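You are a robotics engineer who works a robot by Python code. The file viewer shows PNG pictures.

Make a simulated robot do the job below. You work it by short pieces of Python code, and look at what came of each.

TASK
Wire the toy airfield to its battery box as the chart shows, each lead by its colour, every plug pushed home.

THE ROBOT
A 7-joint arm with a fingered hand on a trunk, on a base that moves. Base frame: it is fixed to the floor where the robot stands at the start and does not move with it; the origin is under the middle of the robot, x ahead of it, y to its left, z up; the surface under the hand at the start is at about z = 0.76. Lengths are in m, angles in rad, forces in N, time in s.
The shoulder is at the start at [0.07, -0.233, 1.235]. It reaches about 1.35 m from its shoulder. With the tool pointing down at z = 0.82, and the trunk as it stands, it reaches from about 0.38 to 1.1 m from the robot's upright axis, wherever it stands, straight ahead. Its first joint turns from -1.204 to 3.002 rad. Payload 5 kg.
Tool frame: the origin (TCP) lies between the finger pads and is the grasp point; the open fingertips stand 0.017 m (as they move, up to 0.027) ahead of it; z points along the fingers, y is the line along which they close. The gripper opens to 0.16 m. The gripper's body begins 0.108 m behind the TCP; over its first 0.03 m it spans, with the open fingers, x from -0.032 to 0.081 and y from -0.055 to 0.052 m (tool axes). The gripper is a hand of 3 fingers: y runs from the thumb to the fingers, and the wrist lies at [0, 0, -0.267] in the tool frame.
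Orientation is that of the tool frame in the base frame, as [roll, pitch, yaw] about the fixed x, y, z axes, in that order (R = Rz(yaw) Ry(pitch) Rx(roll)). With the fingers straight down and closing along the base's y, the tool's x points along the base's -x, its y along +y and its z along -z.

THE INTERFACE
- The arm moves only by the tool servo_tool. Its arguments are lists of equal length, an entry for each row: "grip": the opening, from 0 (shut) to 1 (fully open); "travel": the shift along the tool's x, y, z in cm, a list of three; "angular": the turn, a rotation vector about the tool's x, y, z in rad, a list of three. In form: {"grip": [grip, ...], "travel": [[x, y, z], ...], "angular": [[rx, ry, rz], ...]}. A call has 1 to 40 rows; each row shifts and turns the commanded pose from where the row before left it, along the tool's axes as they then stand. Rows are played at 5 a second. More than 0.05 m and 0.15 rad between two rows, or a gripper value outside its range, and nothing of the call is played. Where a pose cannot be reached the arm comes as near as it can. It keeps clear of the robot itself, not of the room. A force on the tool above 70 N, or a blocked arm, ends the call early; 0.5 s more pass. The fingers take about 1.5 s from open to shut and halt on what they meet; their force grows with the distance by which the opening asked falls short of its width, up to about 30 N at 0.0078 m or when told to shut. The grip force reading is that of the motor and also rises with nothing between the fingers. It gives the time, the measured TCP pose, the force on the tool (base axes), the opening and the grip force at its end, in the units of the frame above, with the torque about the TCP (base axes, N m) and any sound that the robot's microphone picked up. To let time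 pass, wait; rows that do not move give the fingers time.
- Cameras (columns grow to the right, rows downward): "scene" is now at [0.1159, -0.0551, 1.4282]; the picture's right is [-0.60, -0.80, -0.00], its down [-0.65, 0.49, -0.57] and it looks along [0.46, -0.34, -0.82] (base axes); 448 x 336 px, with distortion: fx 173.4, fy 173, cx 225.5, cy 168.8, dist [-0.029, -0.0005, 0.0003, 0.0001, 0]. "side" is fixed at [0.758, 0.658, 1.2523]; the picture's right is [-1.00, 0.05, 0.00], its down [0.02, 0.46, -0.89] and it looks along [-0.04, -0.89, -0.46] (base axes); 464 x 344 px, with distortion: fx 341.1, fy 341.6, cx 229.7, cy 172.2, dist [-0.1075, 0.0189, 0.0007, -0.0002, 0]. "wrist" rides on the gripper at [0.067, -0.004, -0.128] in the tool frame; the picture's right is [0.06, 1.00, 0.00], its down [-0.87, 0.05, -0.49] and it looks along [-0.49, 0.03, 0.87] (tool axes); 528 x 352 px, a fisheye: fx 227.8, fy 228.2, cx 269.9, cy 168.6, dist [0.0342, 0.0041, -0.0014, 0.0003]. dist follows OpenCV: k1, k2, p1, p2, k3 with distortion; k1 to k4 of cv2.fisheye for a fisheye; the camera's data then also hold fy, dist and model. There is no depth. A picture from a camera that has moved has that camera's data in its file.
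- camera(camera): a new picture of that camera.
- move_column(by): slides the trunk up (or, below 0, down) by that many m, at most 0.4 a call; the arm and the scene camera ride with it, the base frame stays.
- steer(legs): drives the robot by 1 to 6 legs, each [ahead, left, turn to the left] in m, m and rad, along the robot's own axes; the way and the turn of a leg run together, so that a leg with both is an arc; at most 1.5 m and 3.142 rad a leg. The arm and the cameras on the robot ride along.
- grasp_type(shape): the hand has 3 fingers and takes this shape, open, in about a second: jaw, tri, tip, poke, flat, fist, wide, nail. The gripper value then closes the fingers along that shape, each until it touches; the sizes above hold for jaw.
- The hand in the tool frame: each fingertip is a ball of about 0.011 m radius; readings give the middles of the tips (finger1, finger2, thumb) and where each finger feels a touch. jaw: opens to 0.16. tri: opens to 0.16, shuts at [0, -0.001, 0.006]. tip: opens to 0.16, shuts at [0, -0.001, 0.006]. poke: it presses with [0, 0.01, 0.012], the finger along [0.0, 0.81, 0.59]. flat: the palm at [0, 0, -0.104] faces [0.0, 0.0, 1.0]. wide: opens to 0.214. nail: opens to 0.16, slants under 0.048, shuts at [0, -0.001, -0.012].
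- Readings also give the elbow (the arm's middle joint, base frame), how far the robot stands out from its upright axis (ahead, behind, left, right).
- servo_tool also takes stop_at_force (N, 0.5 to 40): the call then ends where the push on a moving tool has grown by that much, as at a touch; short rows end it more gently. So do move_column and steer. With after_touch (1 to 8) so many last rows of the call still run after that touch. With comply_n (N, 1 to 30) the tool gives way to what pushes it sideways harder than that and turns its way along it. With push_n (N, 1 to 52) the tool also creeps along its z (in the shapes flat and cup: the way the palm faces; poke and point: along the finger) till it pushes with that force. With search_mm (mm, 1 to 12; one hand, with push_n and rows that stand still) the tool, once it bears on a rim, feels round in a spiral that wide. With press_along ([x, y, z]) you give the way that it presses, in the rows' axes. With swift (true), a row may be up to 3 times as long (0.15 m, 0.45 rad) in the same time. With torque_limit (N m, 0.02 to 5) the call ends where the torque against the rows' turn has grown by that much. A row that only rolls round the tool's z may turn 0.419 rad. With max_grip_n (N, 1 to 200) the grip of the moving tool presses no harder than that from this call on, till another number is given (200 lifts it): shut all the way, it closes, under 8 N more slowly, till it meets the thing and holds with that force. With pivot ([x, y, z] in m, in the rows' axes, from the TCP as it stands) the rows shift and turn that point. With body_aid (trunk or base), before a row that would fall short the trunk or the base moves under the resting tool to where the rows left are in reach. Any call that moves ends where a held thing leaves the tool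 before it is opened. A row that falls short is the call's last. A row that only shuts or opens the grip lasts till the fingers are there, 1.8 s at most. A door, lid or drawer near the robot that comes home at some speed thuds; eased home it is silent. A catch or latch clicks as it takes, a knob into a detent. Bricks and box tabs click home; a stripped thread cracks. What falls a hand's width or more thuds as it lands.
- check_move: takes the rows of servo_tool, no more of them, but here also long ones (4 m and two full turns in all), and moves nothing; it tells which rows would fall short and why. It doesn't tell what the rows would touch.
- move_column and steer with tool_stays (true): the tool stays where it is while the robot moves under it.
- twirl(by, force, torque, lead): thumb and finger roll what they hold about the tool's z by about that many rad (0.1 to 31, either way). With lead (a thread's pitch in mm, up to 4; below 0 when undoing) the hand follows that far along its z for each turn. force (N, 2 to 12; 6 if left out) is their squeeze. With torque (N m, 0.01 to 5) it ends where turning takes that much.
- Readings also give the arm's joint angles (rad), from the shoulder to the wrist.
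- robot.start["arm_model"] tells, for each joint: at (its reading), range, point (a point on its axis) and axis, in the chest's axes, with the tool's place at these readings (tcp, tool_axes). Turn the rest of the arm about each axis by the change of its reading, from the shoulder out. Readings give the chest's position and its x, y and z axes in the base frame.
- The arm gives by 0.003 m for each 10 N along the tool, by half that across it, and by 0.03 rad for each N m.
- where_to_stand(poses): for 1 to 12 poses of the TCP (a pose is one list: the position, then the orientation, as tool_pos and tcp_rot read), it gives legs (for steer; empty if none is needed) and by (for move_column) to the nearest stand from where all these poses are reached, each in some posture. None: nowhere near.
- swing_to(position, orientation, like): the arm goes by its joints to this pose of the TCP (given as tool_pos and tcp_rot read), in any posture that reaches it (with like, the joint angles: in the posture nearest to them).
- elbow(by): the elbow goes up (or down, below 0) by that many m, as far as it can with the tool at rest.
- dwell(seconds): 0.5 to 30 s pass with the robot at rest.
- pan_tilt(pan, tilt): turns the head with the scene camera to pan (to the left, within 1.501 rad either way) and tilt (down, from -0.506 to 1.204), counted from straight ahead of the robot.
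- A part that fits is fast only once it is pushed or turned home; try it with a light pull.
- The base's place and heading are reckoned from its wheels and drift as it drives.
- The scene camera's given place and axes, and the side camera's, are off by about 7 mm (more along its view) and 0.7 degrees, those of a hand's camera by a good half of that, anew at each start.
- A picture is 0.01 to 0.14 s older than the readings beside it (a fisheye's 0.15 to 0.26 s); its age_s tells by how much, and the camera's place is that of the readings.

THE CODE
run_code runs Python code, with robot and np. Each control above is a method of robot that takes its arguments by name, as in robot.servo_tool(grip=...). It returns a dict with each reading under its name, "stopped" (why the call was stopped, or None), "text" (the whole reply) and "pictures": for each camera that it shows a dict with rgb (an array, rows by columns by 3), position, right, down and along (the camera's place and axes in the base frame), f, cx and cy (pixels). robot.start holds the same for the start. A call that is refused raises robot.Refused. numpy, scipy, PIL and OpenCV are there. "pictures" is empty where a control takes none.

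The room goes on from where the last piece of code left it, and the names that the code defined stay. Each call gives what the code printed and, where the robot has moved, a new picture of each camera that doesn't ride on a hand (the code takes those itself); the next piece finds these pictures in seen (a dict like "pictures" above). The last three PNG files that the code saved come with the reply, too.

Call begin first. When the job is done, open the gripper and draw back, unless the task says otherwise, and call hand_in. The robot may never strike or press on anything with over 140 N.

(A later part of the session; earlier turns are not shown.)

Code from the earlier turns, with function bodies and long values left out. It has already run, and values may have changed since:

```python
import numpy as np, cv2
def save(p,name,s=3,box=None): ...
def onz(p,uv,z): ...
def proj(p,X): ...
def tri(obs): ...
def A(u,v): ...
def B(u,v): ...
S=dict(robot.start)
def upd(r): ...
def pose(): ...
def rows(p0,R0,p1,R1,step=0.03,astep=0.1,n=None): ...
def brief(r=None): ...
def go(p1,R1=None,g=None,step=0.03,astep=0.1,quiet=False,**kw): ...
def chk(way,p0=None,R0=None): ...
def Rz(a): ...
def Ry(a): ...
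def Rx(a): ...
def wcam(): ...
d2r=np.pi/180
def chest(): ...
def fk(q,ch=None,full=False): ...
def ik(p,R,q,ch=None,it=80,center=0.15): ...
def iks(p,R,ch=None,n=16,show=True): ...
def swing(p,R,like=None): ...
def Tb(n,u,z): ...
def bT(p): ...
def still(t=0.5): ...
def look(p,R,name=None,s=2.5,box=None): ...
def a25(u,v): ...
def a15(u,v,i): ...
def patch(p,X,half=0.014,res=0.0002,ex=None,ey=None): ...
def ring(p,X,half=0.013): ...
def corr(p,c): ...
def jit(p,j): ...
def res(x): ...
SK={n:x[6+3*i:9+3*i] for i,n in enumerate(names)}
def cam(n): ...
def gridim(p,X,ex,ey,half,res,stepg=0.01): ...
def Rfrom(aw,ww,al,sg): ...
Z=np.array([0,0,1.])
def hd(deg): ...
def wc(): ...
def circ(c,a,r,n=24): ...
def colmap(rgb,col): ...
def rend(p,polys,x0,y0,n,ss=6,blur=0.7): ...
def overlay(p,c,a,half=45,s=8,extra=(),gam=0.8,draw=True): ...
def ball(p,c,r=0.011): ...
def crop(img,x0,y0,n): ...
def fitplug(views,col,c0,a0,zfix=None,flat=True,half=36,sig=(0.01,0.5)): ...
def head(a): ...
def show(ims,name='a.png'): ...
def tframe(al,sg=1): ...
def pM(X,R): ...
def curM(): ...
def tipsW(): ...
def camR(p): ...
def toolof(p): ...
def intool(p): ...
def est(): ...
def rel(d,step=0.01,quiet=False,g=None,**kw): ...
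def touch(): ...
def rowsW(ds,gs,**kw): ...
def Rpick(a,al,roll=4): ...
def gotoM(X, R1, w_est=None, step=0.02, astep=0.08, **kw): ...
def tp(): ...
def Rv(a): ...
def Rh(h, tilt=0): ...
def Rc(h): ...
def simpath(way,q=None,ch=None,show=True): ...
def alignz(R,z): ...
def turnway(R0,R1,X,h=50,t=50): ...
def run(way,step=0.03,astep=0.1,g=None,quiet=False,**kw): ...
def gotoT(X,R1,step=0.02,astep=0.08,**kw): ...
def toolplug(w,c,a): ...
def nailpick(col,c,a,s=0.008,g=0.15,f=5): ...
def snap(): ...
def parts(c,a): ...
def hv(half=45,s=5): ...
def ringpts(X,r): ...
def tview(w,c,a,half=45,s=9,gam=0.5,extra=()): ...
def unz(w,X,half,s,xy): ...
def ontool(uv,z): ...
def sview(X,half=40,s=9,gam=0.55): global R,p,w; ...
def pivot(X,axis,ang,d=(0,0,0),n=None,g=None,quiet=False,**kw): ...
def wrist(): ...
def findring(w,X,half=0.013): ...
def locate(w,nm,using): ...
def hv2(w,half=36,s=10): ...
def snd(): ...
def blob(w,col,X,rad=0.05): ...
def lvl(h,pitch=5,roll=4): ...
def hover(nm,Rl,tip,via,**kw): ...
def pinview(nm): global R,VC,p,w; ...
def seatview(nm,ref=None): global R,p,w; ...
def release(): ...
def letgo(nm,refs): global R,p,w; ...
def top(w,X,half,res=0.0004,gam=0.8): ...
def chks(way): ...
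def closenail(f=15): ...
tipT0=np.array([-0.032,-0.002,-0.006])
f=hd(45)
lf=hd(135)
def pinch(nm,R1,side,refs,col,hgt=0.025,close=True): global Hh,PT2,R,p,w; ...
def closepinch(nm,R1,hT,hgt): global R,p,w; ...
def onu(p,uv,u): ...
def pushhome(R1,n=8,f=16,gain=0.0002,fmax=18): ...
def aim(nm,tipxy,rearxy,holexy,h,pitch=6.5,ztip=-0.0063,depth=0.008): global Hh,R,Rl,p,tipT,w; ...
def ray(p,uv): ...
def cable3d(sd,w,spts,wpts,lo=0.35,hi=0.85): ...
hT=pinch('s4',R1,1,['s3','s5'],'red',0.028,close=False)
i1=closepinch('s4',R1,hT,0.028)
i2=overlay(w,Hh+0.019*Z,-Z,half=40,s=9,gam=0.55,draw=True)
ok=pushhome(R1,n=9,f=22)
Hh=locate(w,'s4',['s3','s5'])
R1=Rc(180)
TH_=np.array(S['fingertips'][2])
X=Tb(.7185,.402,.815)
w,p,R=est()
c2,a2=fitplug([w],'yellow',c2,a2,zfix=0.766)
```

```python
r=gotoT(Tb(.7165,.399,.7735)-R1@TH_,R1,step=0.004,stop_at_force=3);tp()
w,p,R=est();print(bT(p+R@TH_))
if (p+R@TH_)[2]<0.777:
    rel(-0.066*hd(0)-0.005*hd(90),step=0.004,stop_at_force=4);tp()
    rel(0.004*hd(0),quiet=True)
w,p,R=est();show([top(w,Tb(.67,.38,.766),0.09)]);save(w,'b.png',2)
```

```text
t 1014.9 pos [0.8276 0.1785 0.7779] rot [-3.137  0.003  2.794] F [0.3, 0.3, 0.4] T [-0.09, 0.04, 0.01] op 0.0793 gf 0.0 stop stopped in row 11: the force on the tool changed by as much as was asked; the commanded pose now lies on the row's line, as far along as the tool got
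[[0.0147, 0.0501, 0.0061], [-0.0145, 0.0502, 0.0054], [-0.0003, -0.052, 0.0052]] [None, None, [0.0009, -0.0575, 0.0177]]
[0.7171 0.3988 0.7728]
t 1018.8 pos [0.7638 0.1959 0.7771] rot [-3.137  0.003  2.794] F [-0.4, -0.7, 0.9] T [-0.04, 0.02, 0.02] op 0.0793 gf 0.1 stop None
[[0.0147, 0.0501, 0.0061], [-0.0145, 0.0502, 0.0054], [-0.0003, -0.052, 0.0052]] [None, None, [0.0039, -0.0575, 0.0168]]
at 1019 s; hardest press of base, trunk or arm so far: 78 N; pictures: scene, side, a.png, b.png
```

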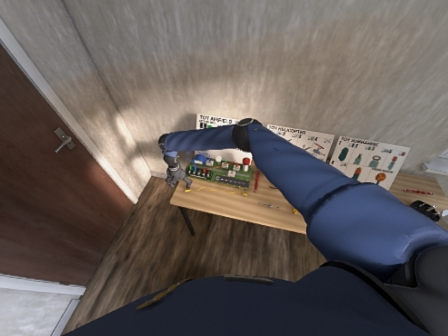

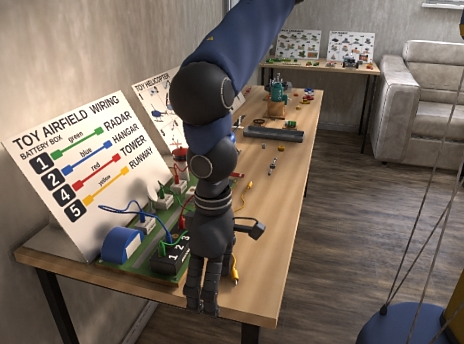

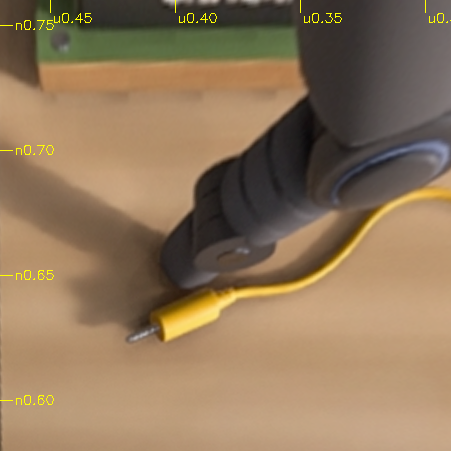

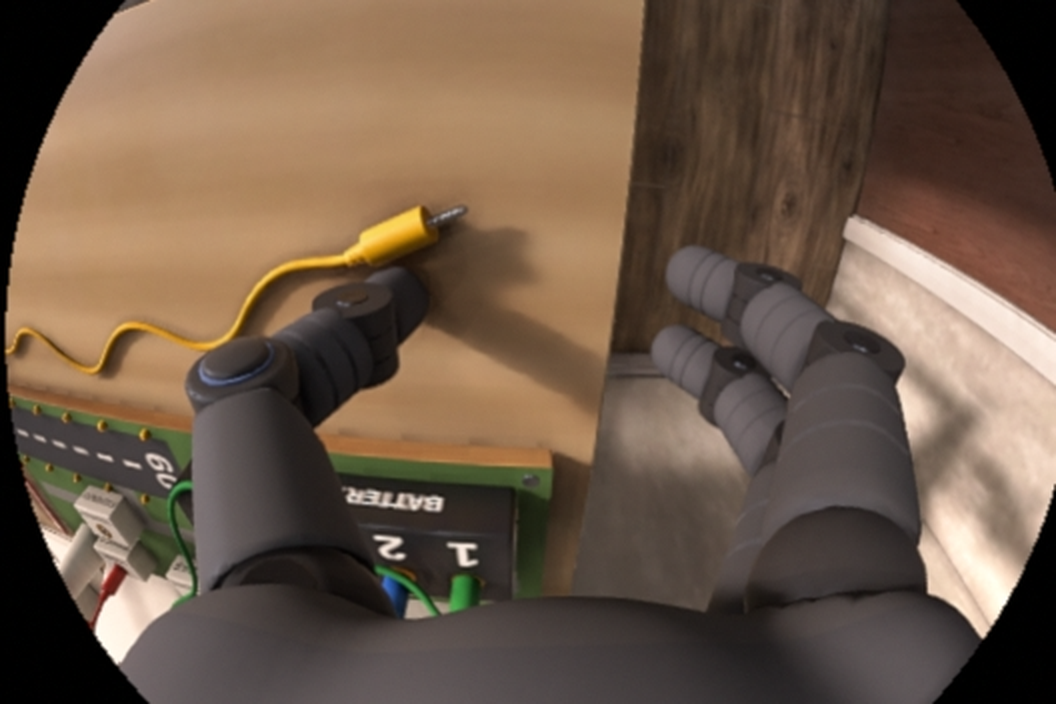

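```python
rel(0.08*Z,step=0.02,quiet=True)
go(Tb(.63,.41,.88),Rc(-125),quiet=True);go(Tb(.635,.37,.88),Rc(-68),quiet=True)
upd(robot.grasp_type(shape='nail'))
rowsW([[0,0,0]]*6,[0.16]*6,max_grip_n=15)
go(Tb(.638,.375,.815),quiet=True);still()
w,p,R=est();c2,a2=blob(w,'yellow',Tb(.635,.393,.766),rad=0.028);c2,a2=fitplug([w],'yellow',c2,a2,zfix=0.766);print(bT(c2),head(a2))
assert 95<head(a2)<135
c2,a2,i1=nailpick('yellow',c2,a2,s=0.0078)
show([i1]);save(cam('side'),'b.png',5,(110,130,350,330))
Rl=lvl(45,5,6);Xg=Tb(.63,.29,.87)
def lowway():
    return [(Tb(.635,.37,.81),pose()[1]),(Xg,pose()[1])]+turnway(pose()[1],Rl,Xg)+[(Tb(.68,.20,.825)-Rl@tipT0,Rl),(Tb(.72,.232,.82)-Rl@tipT0,Rl),(SK['s5']+0.017*Z-Rl@tipT0,Rl),(SK['s5']+0.011*Z-Rl@tipT0,Rl)]
print(chks(lowway()+[(SK['s5']-0.008*Z-Rl@tipT0,Rl)]))
```

```text
t 1030.0 pos [0.7257 0.1302 0.8795] rot [ 3.138  0.    -1.542] F [0.1, -0.2, 0.0] T [0.0, 0.02, 0.01] op 0.0261 gf 0.1 stop None
[0.6312 0.3955 0.766 ] 115.05422770789892
plug [0.6314 0.3948 0.766 ] 114.03247855785082 (array([-0.0065, -0.0001,  0.0117]), array([-0.9997, -0.0237, -0.0047]))
plug [0.6327 0.3944 0.766 ] 112.85799711701182 (array([-0.0091, -0.0008, -0.0014]), array([-0.9998, -0.0218, -0.0031]))
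t 1036.5 pos [0.7263 0.145  0.759 ] rot [-3.14  -0.003 -1.5  ] F [-0.4, 0.0, 2.2] T [0.01, 0.02, 0.01] op 0.0244 gf 0.1 stop None
[[0.0147, 0.0233, -0.0117], [-0.0143, 0.0221, -0.012], [0.0, -0.024, -0.0126]] [None, [-0.0176, 0.0181, -0.001], None]
(31, 'every row is in reach')
at 1037 s; hardest press of base, trunk or arm so far: 78 N; pictures: scene, side, a.png, b.png
```

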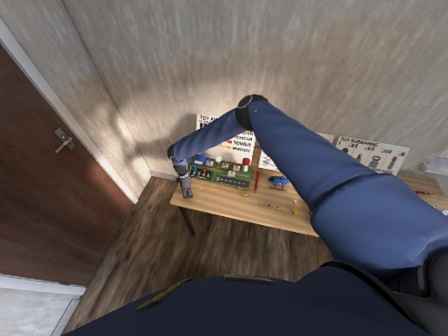

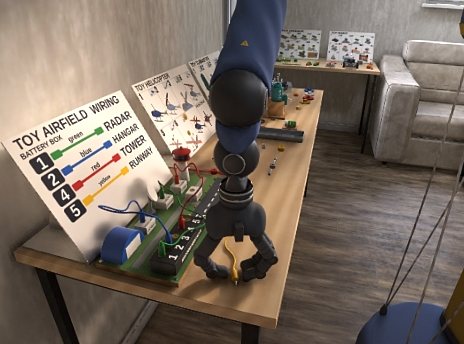

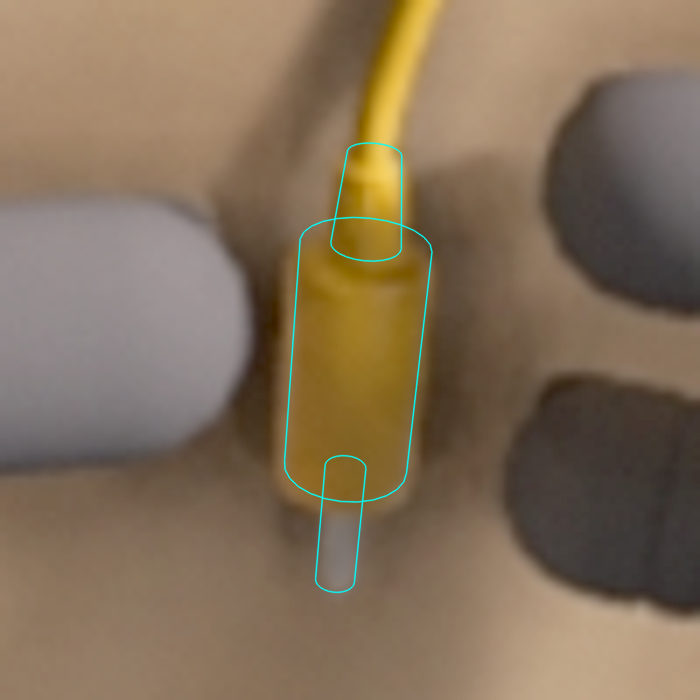

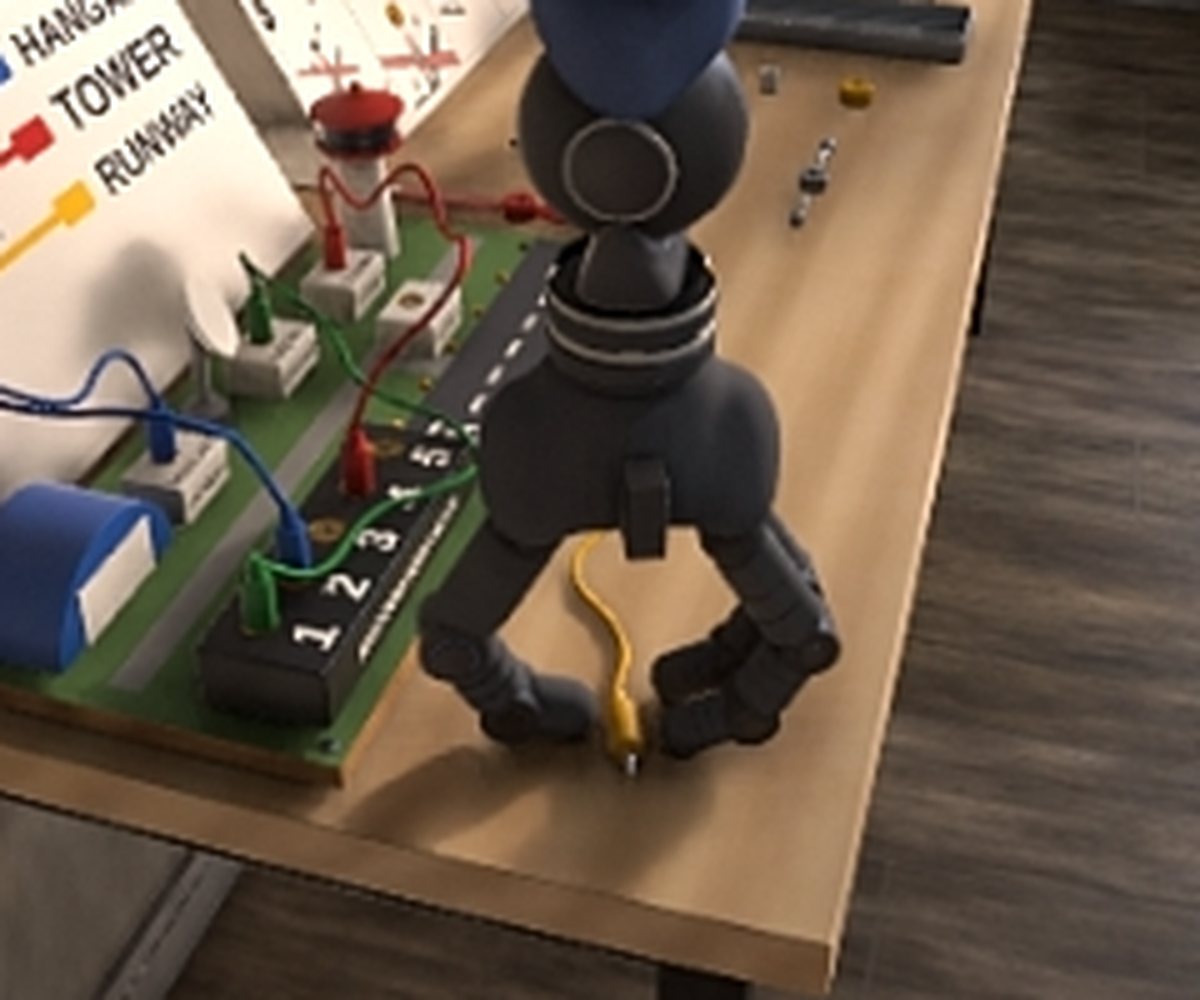

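```python
rowsW([0.001*Z+0.0016*a2],[0.15])
ims=closenail(15);show(ims)
Xg=Tb(.64,.31,.87)
def lowway():
    return [(Tb(.635,.38,.81),pose()[1]),(Xg,pose()[1])]+turnway(pose()[1],Rl,Xg)+[(Tb(.68,.28,.824)-Rl@tipT0,Rl),(Tb(.735,.266,.82)-Rl@tipT0,Rl),(SK['s5']+0.017*Z-Rl@tipT0,Rl),(SK['s5']+0.011*Z-Rl@tipT0,Rl)]
```

```text
t 1037.0 pos [0.7279 0.147  0.7581] rot [ 3.141 -0.001 -1.5  ] F [-0.1, 0.0, 1.5] T [0.05, 0.03, 0.01] op 0.0241 gf 0.1 stop None
t 1038.8 pos [0.7263 0.1469 0.7592] rot [ 3.141 -0.001 -1.5  ] F [0.0, 0.3, 3.7] T [0.01, 0.02, -0.01] op 0.0237 gf 0.1 stop None
[[0.0147, 0.0233, -0.0117], [-0.0143, 0.0221, -0.012], [0.0, -0.024, -0.0126]] [[0.0135, 0.0185, -0.0008], [-0.0165, 0.0179, -0.0008], [-0.0002, -0.0239, -0.0008]]
t 1040.7 pos [0.7264 0.1473 0.759 ] rot [ 3.141 -0.001 -1.5  ] F [-0.5, -0.8, 3.5] T [0.02, 0.01, 0.0] op 0.0044 gf 15.4 stop None
[[0.0152, 0.0113, -0.0118], [-0.0157, 0.0116, -0.0118], [-0.0004, -0.0151, -0.0132]] [[0.0121, 0.004, -0.0092], [-0.0148, 0.0054, -0.0081], [-0.001, -0.0062, -0.0105]]
t 1041.7 pos [0.7269 0.147  0.7696] rot [-3.14  -0.001 -1.501] F [-0.6, 0.5, -0.4] T [-0.01, 0.01, -0.01] op 0.0036 gf 14.9 stop None
[[0.015, 0.0093, -0.0123], [-0.0157, 0.0116, -0.0118], [-0.0004, -0.0151, -0.0132]] [[0.013, 0.0035, -0.0056], [-0.0139, 0.004, -0.0099], [-0.0018, -0.0049, -0.0084]]
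at 1042 s; hardest press of base, trunk or arm so far: 78 N; pictures: scene, side, a.png
```

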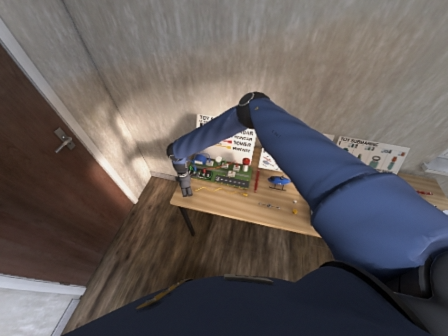

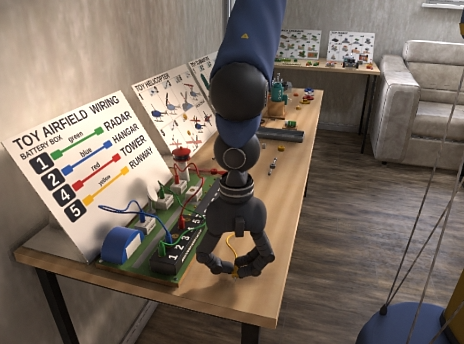

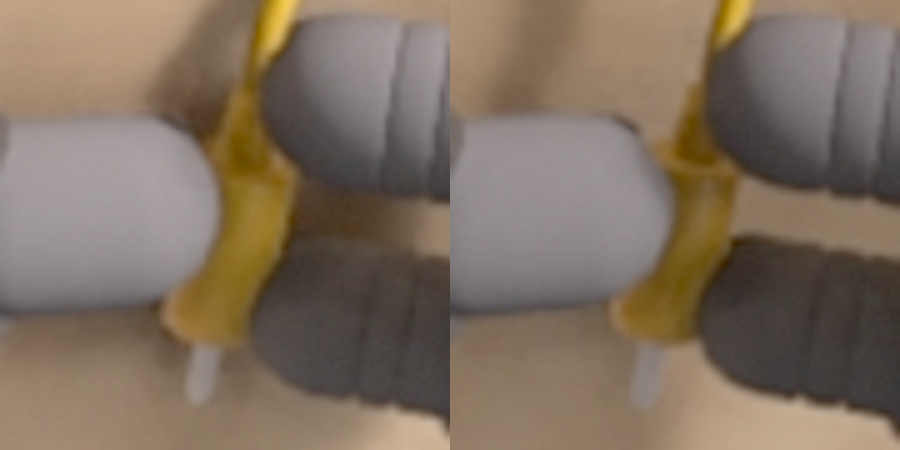

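```python
run(lowway(),step=0.025,astep=0.13);still(0.5);tp();print('wrist',bT(wrist()))
w=pinview('s5');save(w,'b.png',2)
save(cam('side'),'c.png',7,(110,130,290,280))
```

```text
t 1055.6 pos [0.8385 0.0102 0.8447] rot [ 2.236 -1.441  1.342] F [0.2, -0.2, -0.7] T [0.01, 0.0, 0.01] op 0.0032 gf 15.2 stop None
[0.288, 0.421, -1.019, 1.475, 0.466, -0.047, 2.012] [ 0.37 -0.32  1.02]
[[0.0158, 0.0102, -0.0126], [-0.0157, 0.0116, -0.0118], [-0.0009, -0.014, -0.0139]] [[0.0115, 0.0037, -0.0026], [-0.0141, 0.0044, -0.0082], [-0.0033, -0.0062, -0.0075]]
wrist [0.5957 0.109  0.8664]
at 1057 s; hardest press of base, trunk or arm so far: 78 N; pictures: scene, side, a.png, b.png, c.png
```

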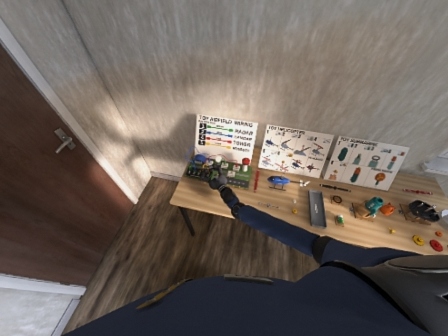

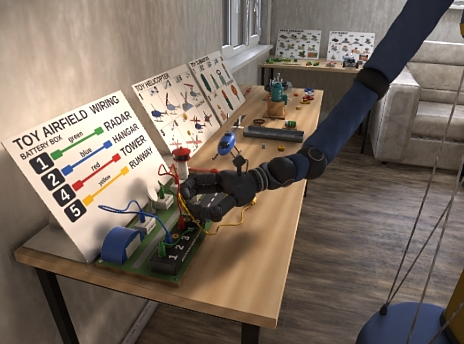

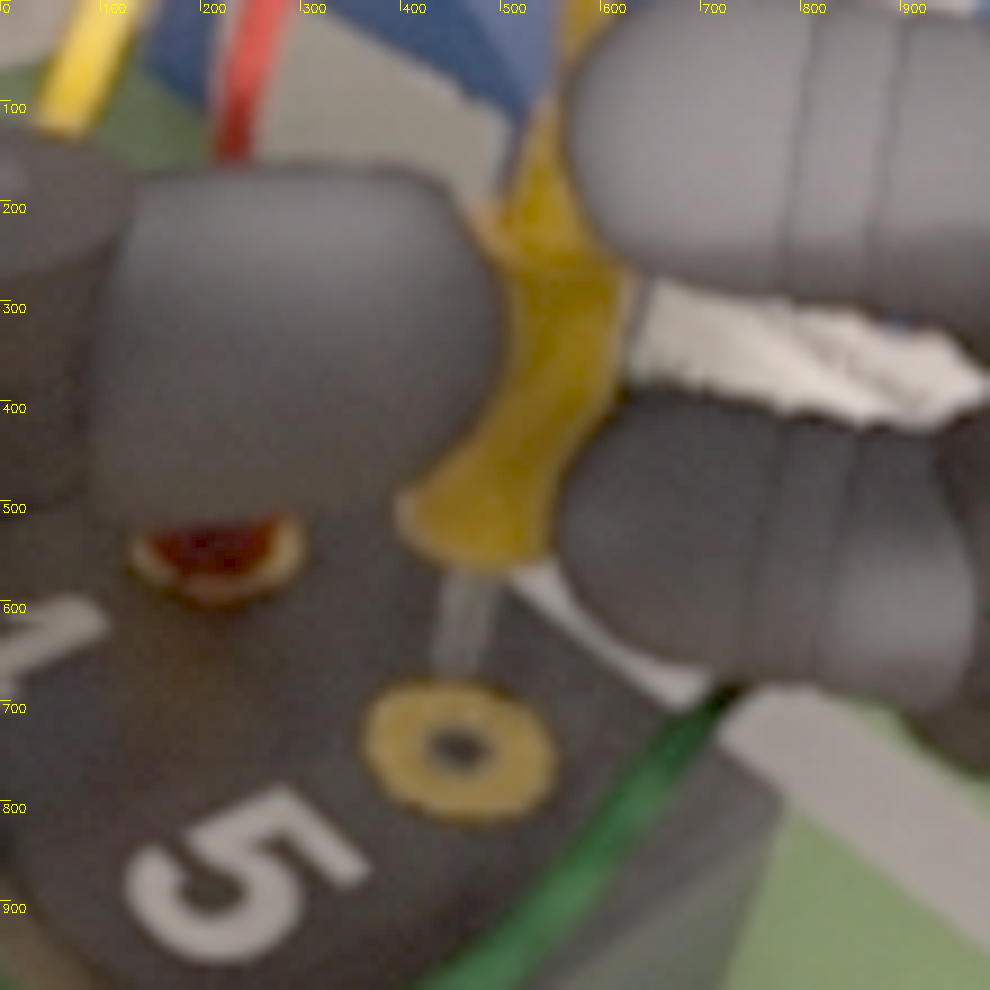

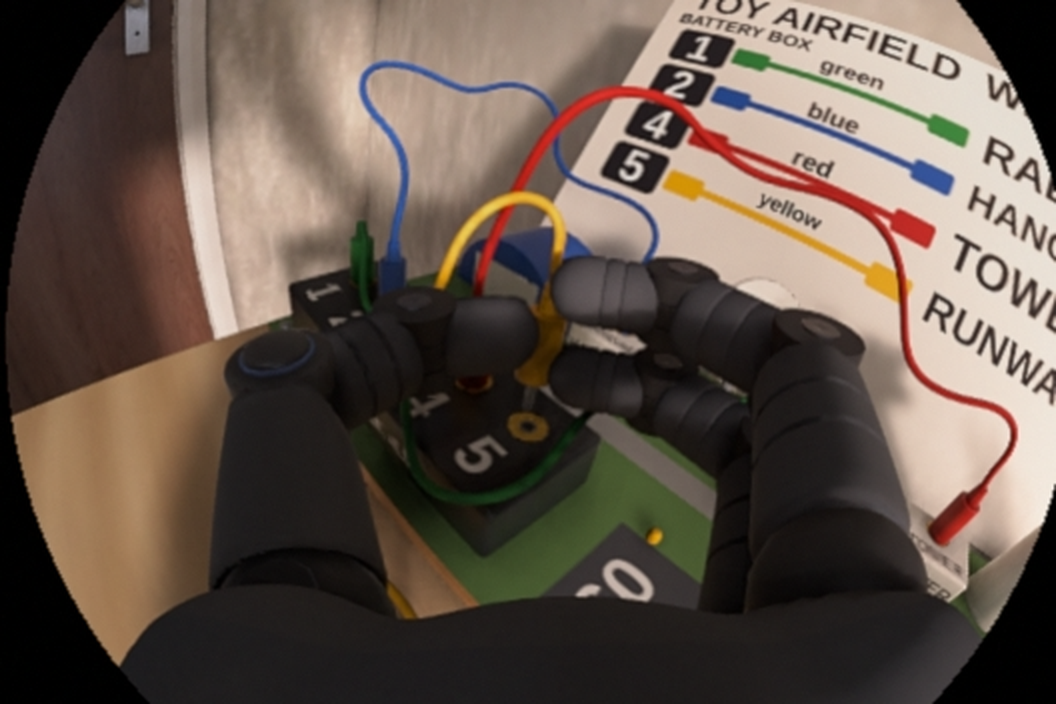

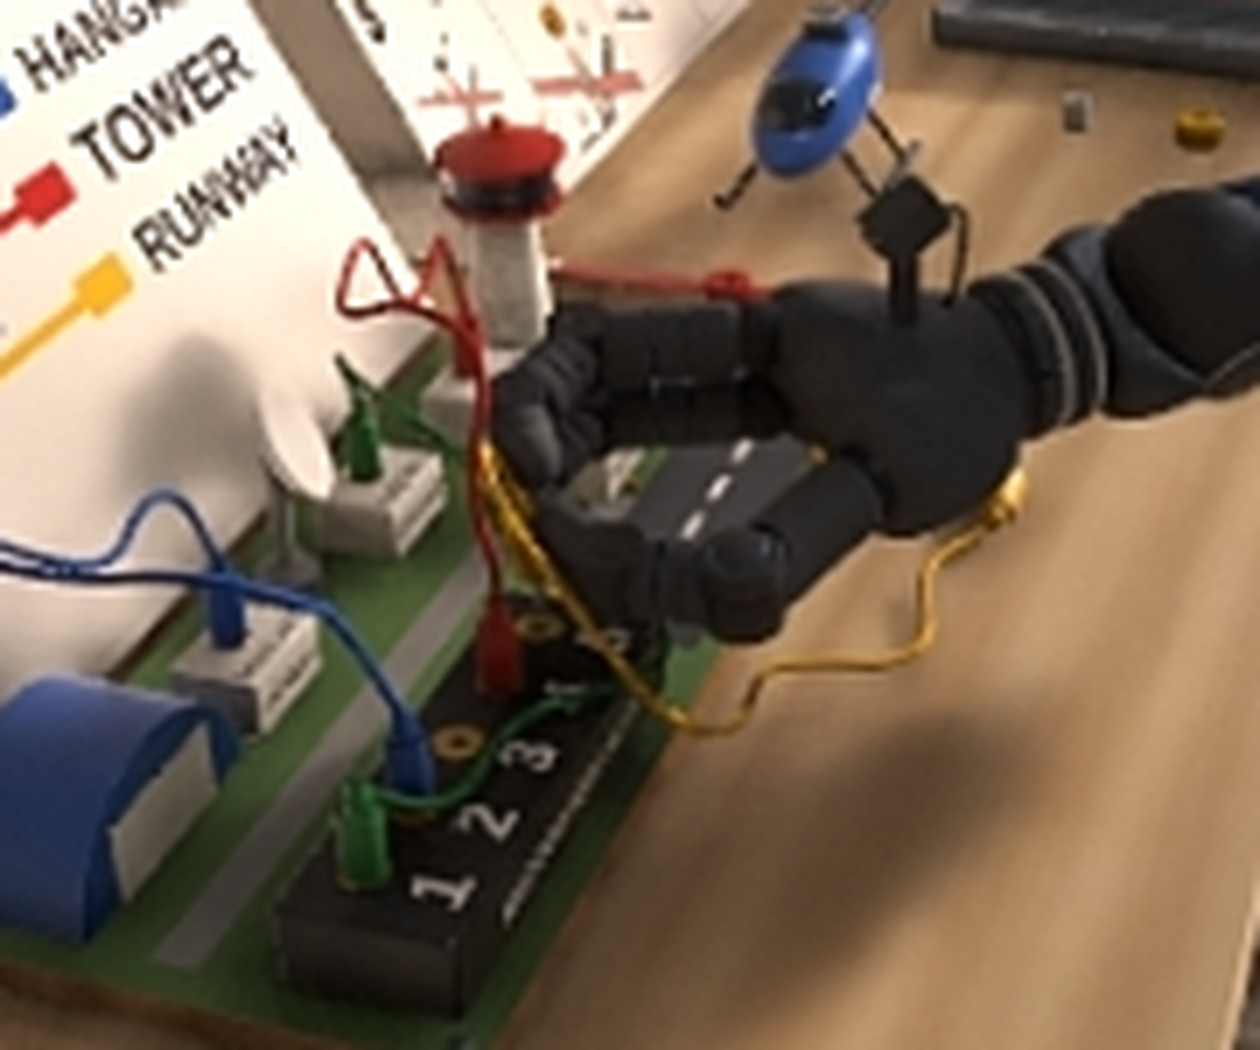

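```python
aim('s5',(455,673),(538,272),(460,750),45,pitch=6)
```

```text
tip [-0.0341 -0.0037 -0.0063] roll 7.059479162392314 hole off [-1.1452 -0.4919  0.    ]
ring [ 1.  -0.4  0. ] 0.8168525 tip-hole f,lf,z 0.12942613352523044 0.1309030550407615 4.5506857751128615
t 1060.9 pos [0.8406 0.01   0.8339] rot [ 2.283 -1.411  1.304] F [-0.3, -0.6, -0.1] T [-0.01, -0.02, 0.01] op 0.0027 gf 15.3 stop stopped in row 10: the force on the tool changed by as much as was asked; the commanded pose now lies on the row's line, as far along as the tool got
[[0.015, 0.0102, -0.0119], [-0.0157, 0.0116, -0.0118], [-0.0009, -0.014, -0.0139]] [[0.0113, 0.0029, -0.0035], [-0.0142, 0.0042, -0.0069], [-0.0035, -0.0062, -0.0062]]
wrist [0.5992 0.1086 0.8617]
tip-hole mm [ 0.0577  1.0369 -2.705 ]
at 1061 s; hardest press of base, trunk or arm so far: 78 N; pictures: scene, side, a.png
```

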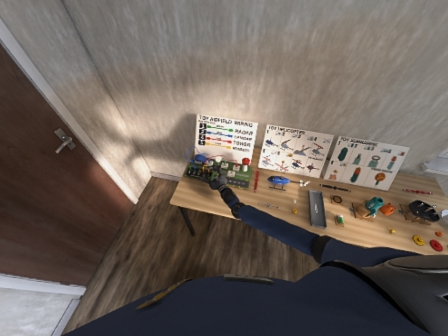

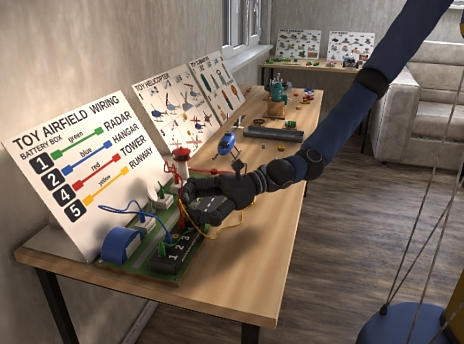

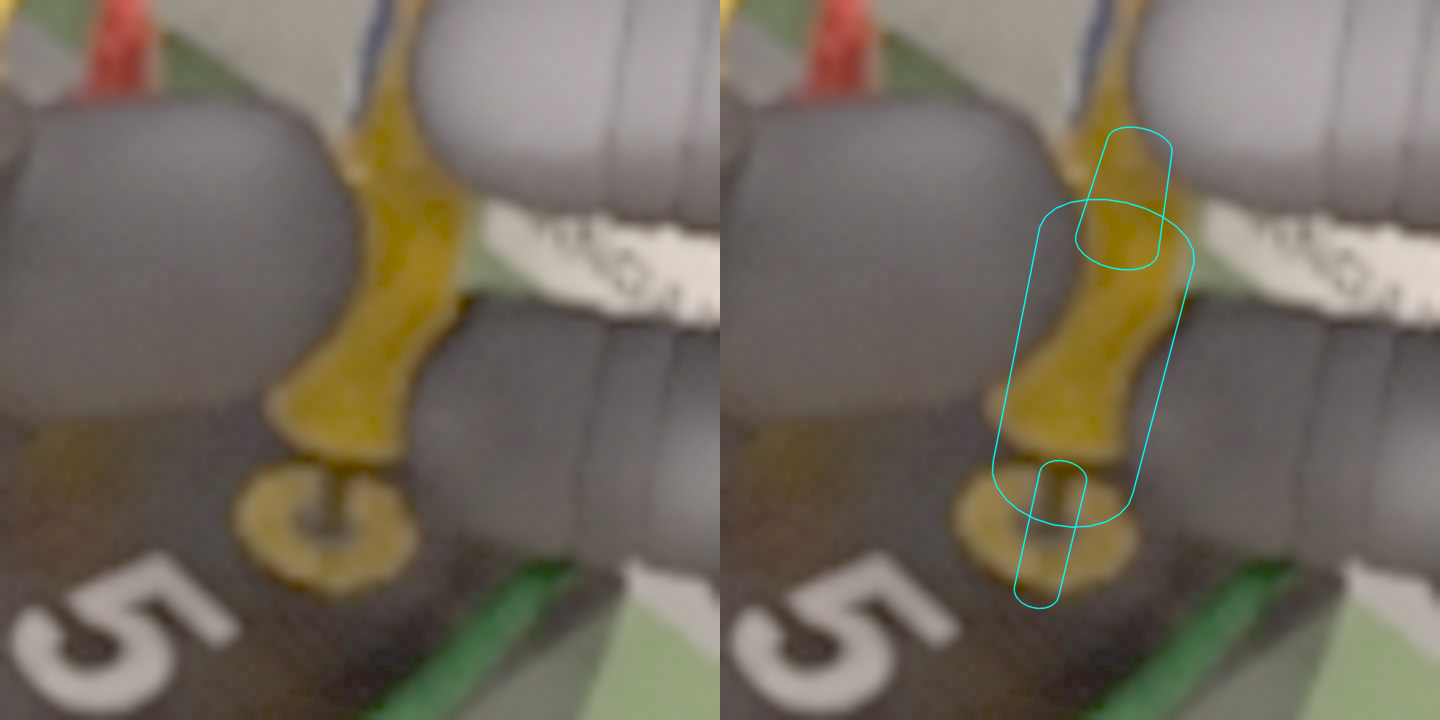

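```python
pivot(Hh-0.002*Z,lf,-0.7*d2r,d=-0.001*Z-0.0008*f,n=2)
rowsW([-0.001*Z-0.0007*f]*3+[[0,0,0]]*2,[0]*5);tp();F=np.array(S['mean force']);print(F@f,F@lf,F[2],bT(wrist()))
for k in range(2):
    rowsW([-0.0007*f-0.0007*Z]+[[0,0,0]]*2,[0]*3);F=np.array(S['mean force']);print(F@f,F@lf,F[2])
tp();print(bT(wrist()))
seatview('s5')
```

```text
t 1061.4 pos [0.8391 0.0104 0.8319] rot [ 2.227 -1.415  1.36 ] F [1.7, 1.1, 2.6] T [0.06, -0.01, 0.01] op 0.0027 gf 15.2 stop None
t 1062.4 pos [0.8377 0.0096 0.8311] rot [ 2.215 -1.419  1.373] F [2.0, 2.0, 5.8] T [0.02, -0.01, 0.02] op 0.0014 gf 15.4 stop None
[[0.0157, 0.009, -0.0124], [-0.0146, 0.0107, -0.0116], [0.0003, -0.0137, -0.0123]] [[0.0122, 0.0032, -0.0039], [-0.012, 0.0046, -0.0055], [-0.0043, -0.0068, -0.0054]]
1.8671166956164456 0.7623485062294836 5.7 [0.5967 0.1067 0.8553]
t 1063.1 pos [0.8368 0.0096 0.8297] rot [ 2.215 -1.419  1.373] F [2.0, 1.7, 4.0] T [0.01, -0.07, -0.02] op 0.0009 gf 15.1 stop None
2.2888063670748036 0.7201842917183349 3.62
t 1063.9 pos [0.8367 0.0102 0.8282] rot [ 2.211 -1.421  1.375] F [2.0, 1.3, 3.1] T [0.04, -0.08, -0.01] op 0.0009 gf 14.9 stop None
2.161923276889672 0.7793508483620328 2.94
[[0.0157, 0.009, -0.0124], [-0.0146, 0.0107, -0.0116], [-0.0004, -0.0151, -0.0124]] [[0.0113, 0.0024, -0.0045], [-0.0116, 0.0038, -0.0045], [-0.0042, -0.0071, -0.0039]]
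[0.5952 0.1072 0.852 ]
tip-hole mm [-3.3506 -2.5646 -7.125 ]
at 1064 s; hardest press of base, trunk or arm so far: 78 N; pictures: scene, side, a.png
```

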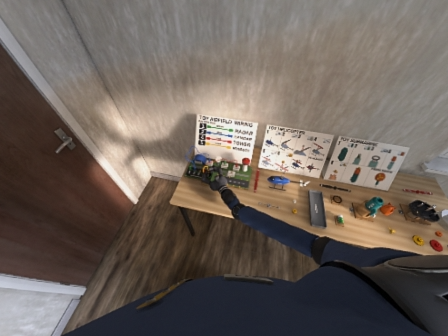

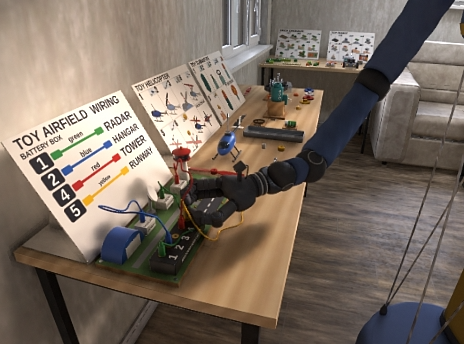

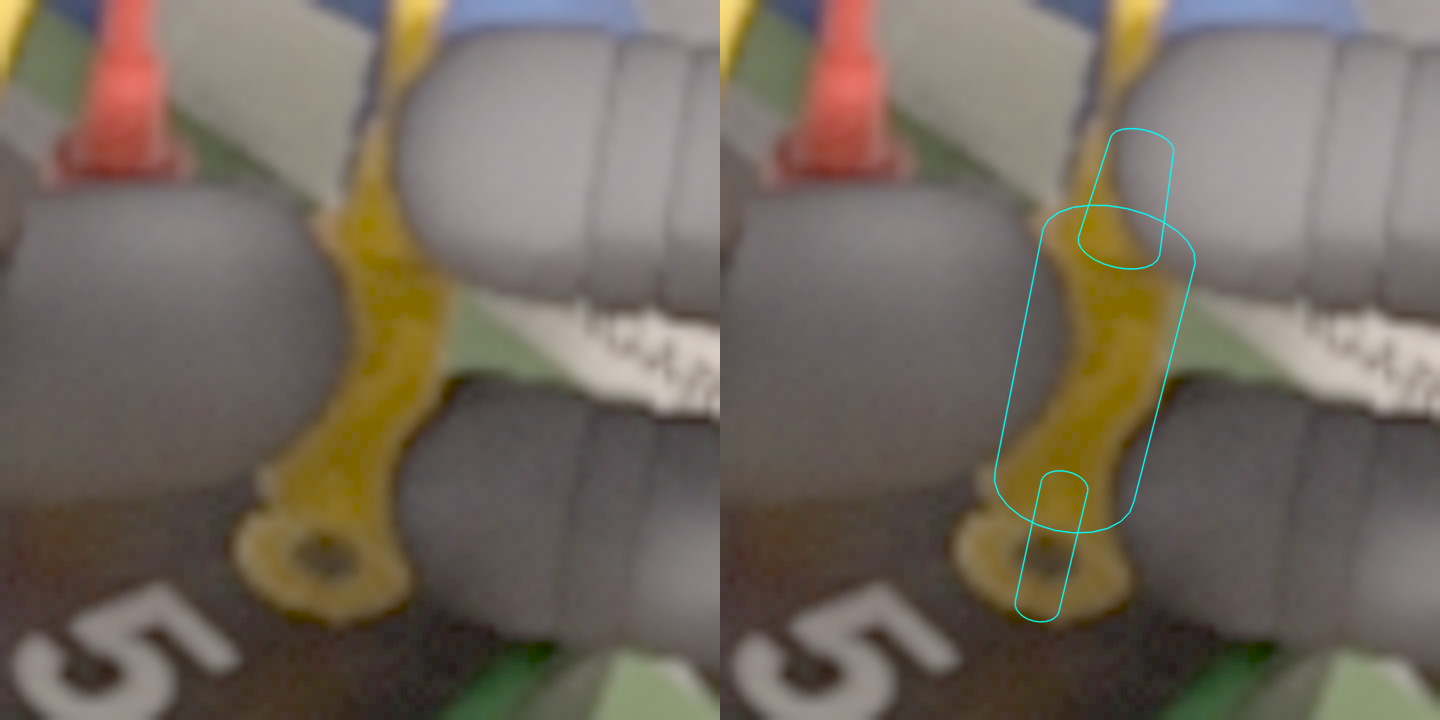

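```python
rowsW([0.0006*f-0.0004*Z],[0])
release();seatview('s5')
p0=pose()[0]
go(p0-0.02*f+0.006*Z,step=0.008,quiet=True);go(p0-0.10*f+0.014*Z,step=0.015,stop_at_force=6);still()
w=cam('wrist');sd=cam('side')
save(sd,'c.png',7,(110,130,290,280));save(w,'b.png',2)
```

```text
t 1064.2 pos [0.8367 0.0102 0.8281] rot [ 2.211 -1.421  1.375] F [1.9, 2.0, 2.9] T [0.08, -0.03, 0.02] op 0.0009 gf 14.7 stop None
t 1067.4 pos [0.8343 0.0086 0.8297] rot [ 2.22  -1.419  1.366] F [-0.8, -0.5, 0.2] T [-0.05, -0.02, 0.0] op 0.026 gf 0.0 stop None
[[0.0148, 0.0246, -0.0114], [-0.0149, 0.0243, -0.0109], [0.0004, -0.0248, -0.014]] no touch
tip-hole mm [-3.0539 -2.991  -8.4166]
t 1072.7 pos [ 0.742  -0.0331  0.8436] rot [ 2.219 -1.42   1.366] F [-0.3, 1.1, 0.3] T [0.02, -0.01, -0.01] op 0.026 gf 0.0 stop None
at 1073 s; hardest press of base, trunk or arm so far: 78 N; pictures: scene, side, a.png, c.png, b.png
```

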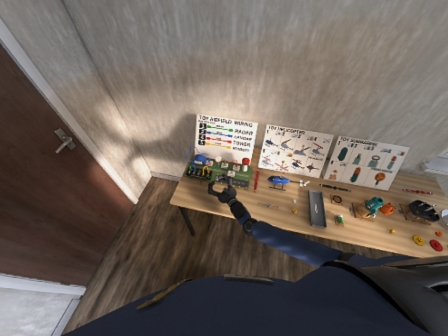

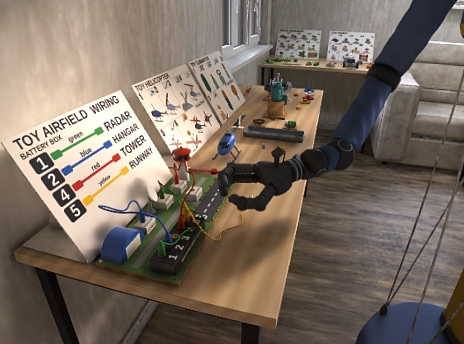

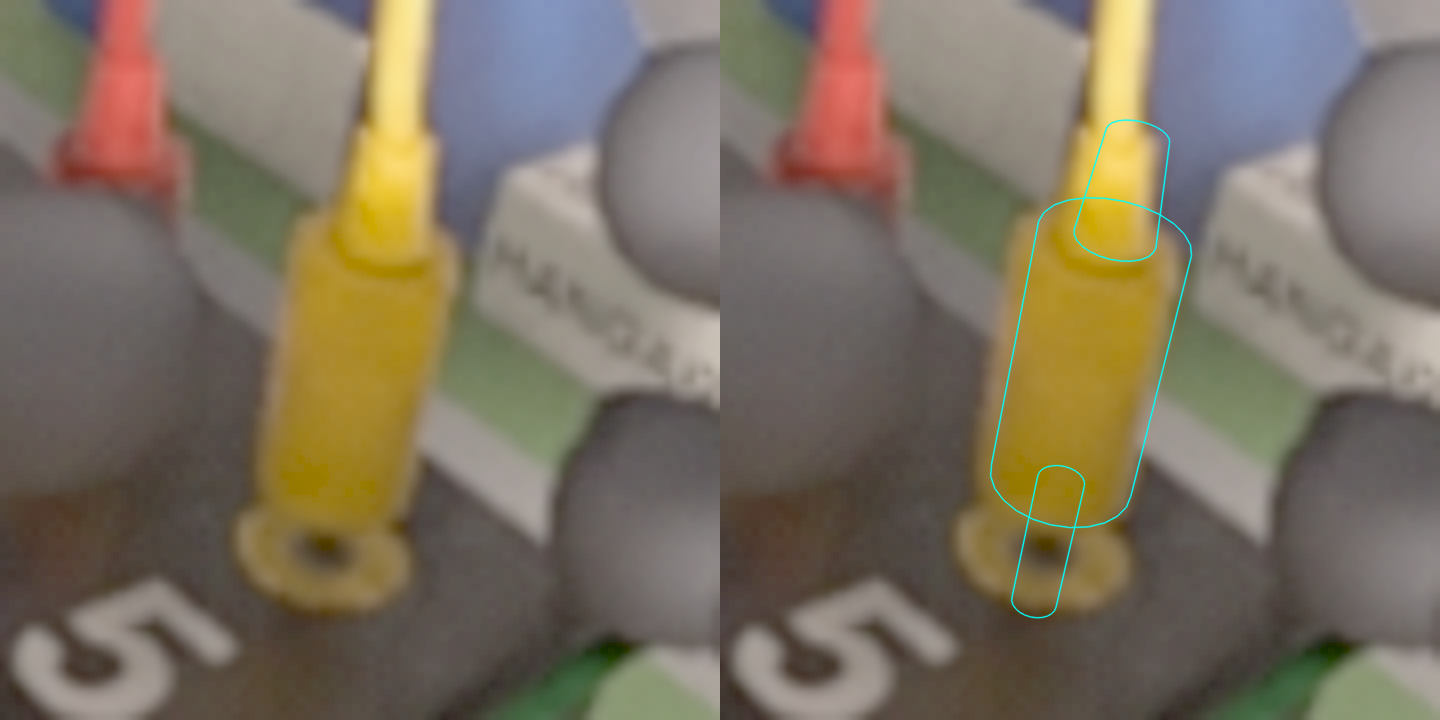

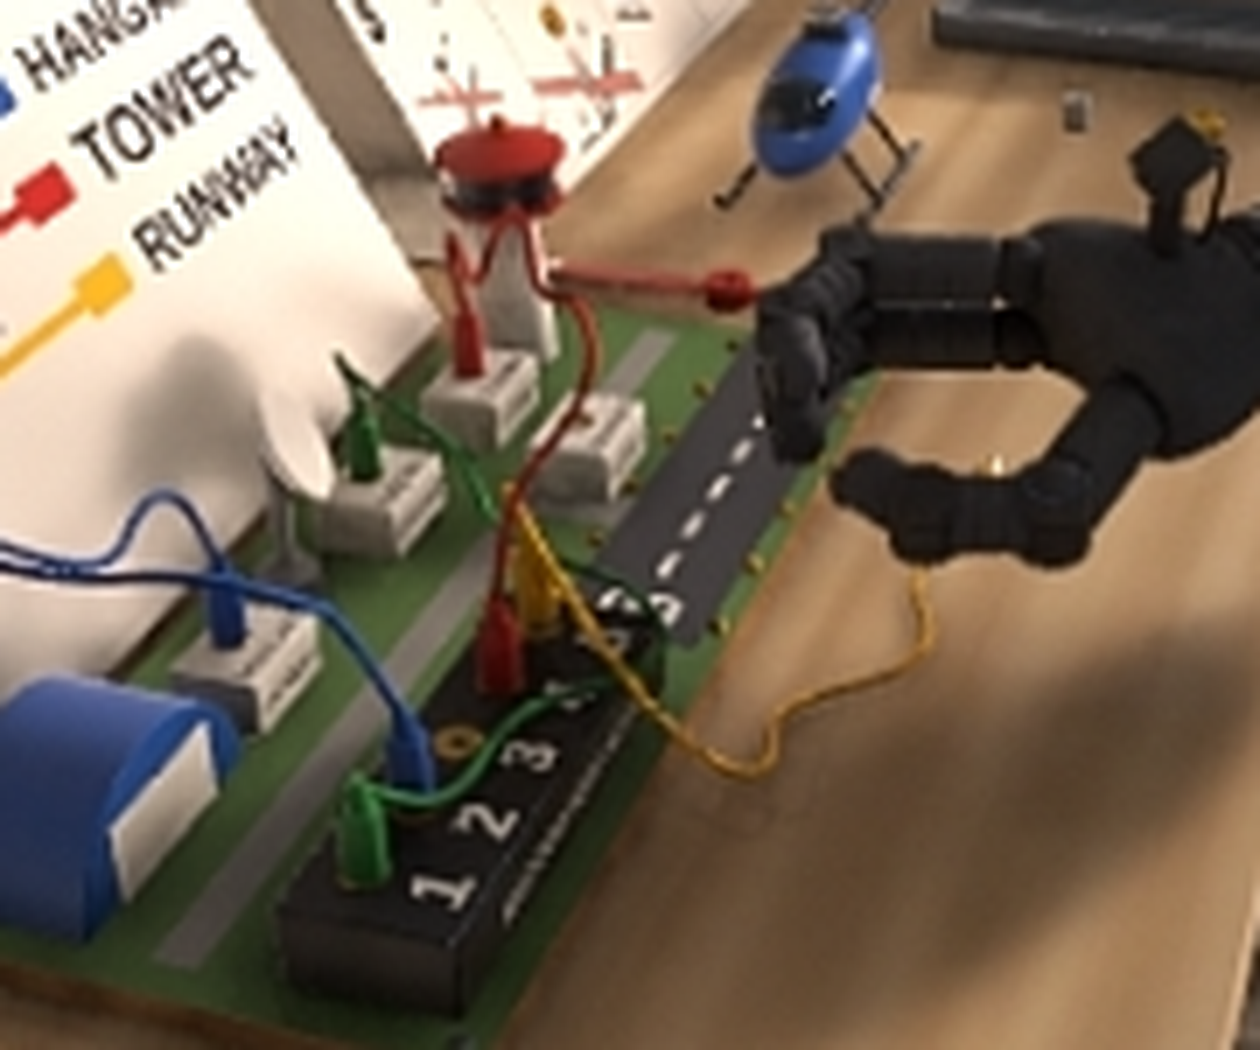

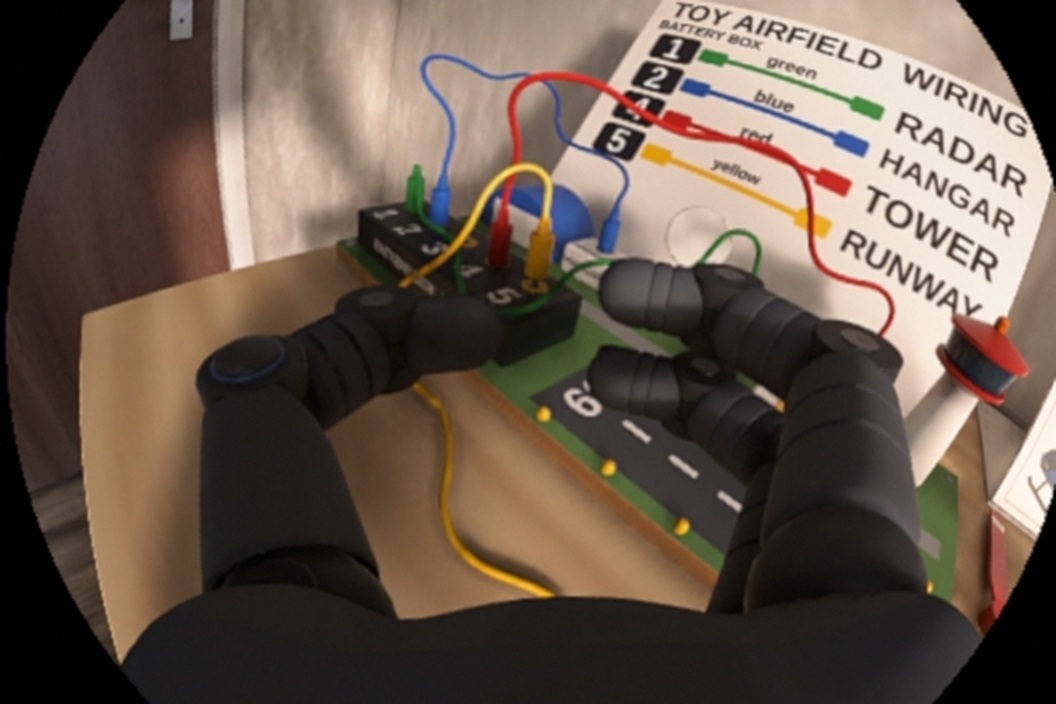

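```python
sp=[(110+x/7,130+y/7) for x,y in [(502,560),(512,500),(545,450),(578,400),(593,355),(580,305),(545,285),(530,240),(515,215),(495,245),(480,285),(455,240)]]
wp=[(x/2,y/2) for x,y in [(503,205),(515,170),(518,140),(513,110),(522,85),(550,76),(590,82),(625,102),(665,125),(710,135),(760,143),(795,160),(810,200),(813,250),(830,275),(870,284),(891,300),(885,335)]]
cable3d(sd,w,sp,wp)
R1=Rc(-90)
way=[(Tb(.67,.21,.865),pose()[1]),(Tb(.66,.27,.95),pose()[1])]+turnway(pose()[1],R1,Tb(.66,.28,.96))
ck=chks(way+[(SK['s5']+0.16*Z,R1),(SK['s5']+0.02*Z,R1),(SK['runway']+0.02*Z,R1)]);print(ck);assert 'every row' in ck[1]
run(way)
upd(robot.grasp_type(shape='tip'))
rowsW([[0,0,0]]*6,[0.4]*6);tp()
PT2=np.array([-0.0085,0.0012,0.0055])
go(SK['s5']+0.155*Z-R1@PT2,R1,quiet=True);still()
w,p,R=est()
save(cam('side'),'b.png',7,(110,130,290,280));save(w,'c.png',2)
```

```text
[181.7 210. ] [[0.772, 0.316, 0.841]]
[183.1 201.4] [[0.77, 0.309, 0.859]]
[187.9 194.3] [[0.762, 0.301, 0.874]]
[192.6 187.1] [[0.753, 0.294, 0.889]]
[194.7 180.7] [[0.749, 0.291, 0.904]]
[192.9 173.6] [[0.758, 0.278, 0.914]]
[187.9 170.7] [[0.777, 0.262, 0.91]]
[185.7 164.3] [[0.798, 0.226, 0.906]]
[183.6 160.7] [[0.809, 0.214, 0.908]]
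[180.7 165. ] [[0.808, 0.231, 0.905]]
[178.6 170.7] [[0.802, 0.257, 0.904]]
[175.  164.3] [[0.823, 0.231, 0.905]]
(31, 'every row is in reach')
t 1086.4 pos [0.718  0.0364 0.9602] rot [ 3.141 -0.005 -1.915] F [0.4, 0.4, 0.1] T [-0.02, 0.04, -0.03] op 0.026 gf 0.1 stop None
[1.435, 0.291, -1.787, 1.644, -1.328, -0.155, 0.122] [ 0.7  -0.13  1.43]
t 1090.4 pos [0.7178 0.0363 0.9602] rot [-3.14  -0.006 -1.915] F [0.0, 0.0, 0.1] T [0.02, 0.01, -0.03] op 0.064 gf 0.0 stop None
[[0.0154, 0.0421, 0.0057], [-0.0154, 0.0415, 0.0054], [0.0, -0.0441, 0.005]] no touch
at 1092 s; hardest press of base, trunk or arm so far: 78 N; pictures: scene, side, b.png, c.png
```

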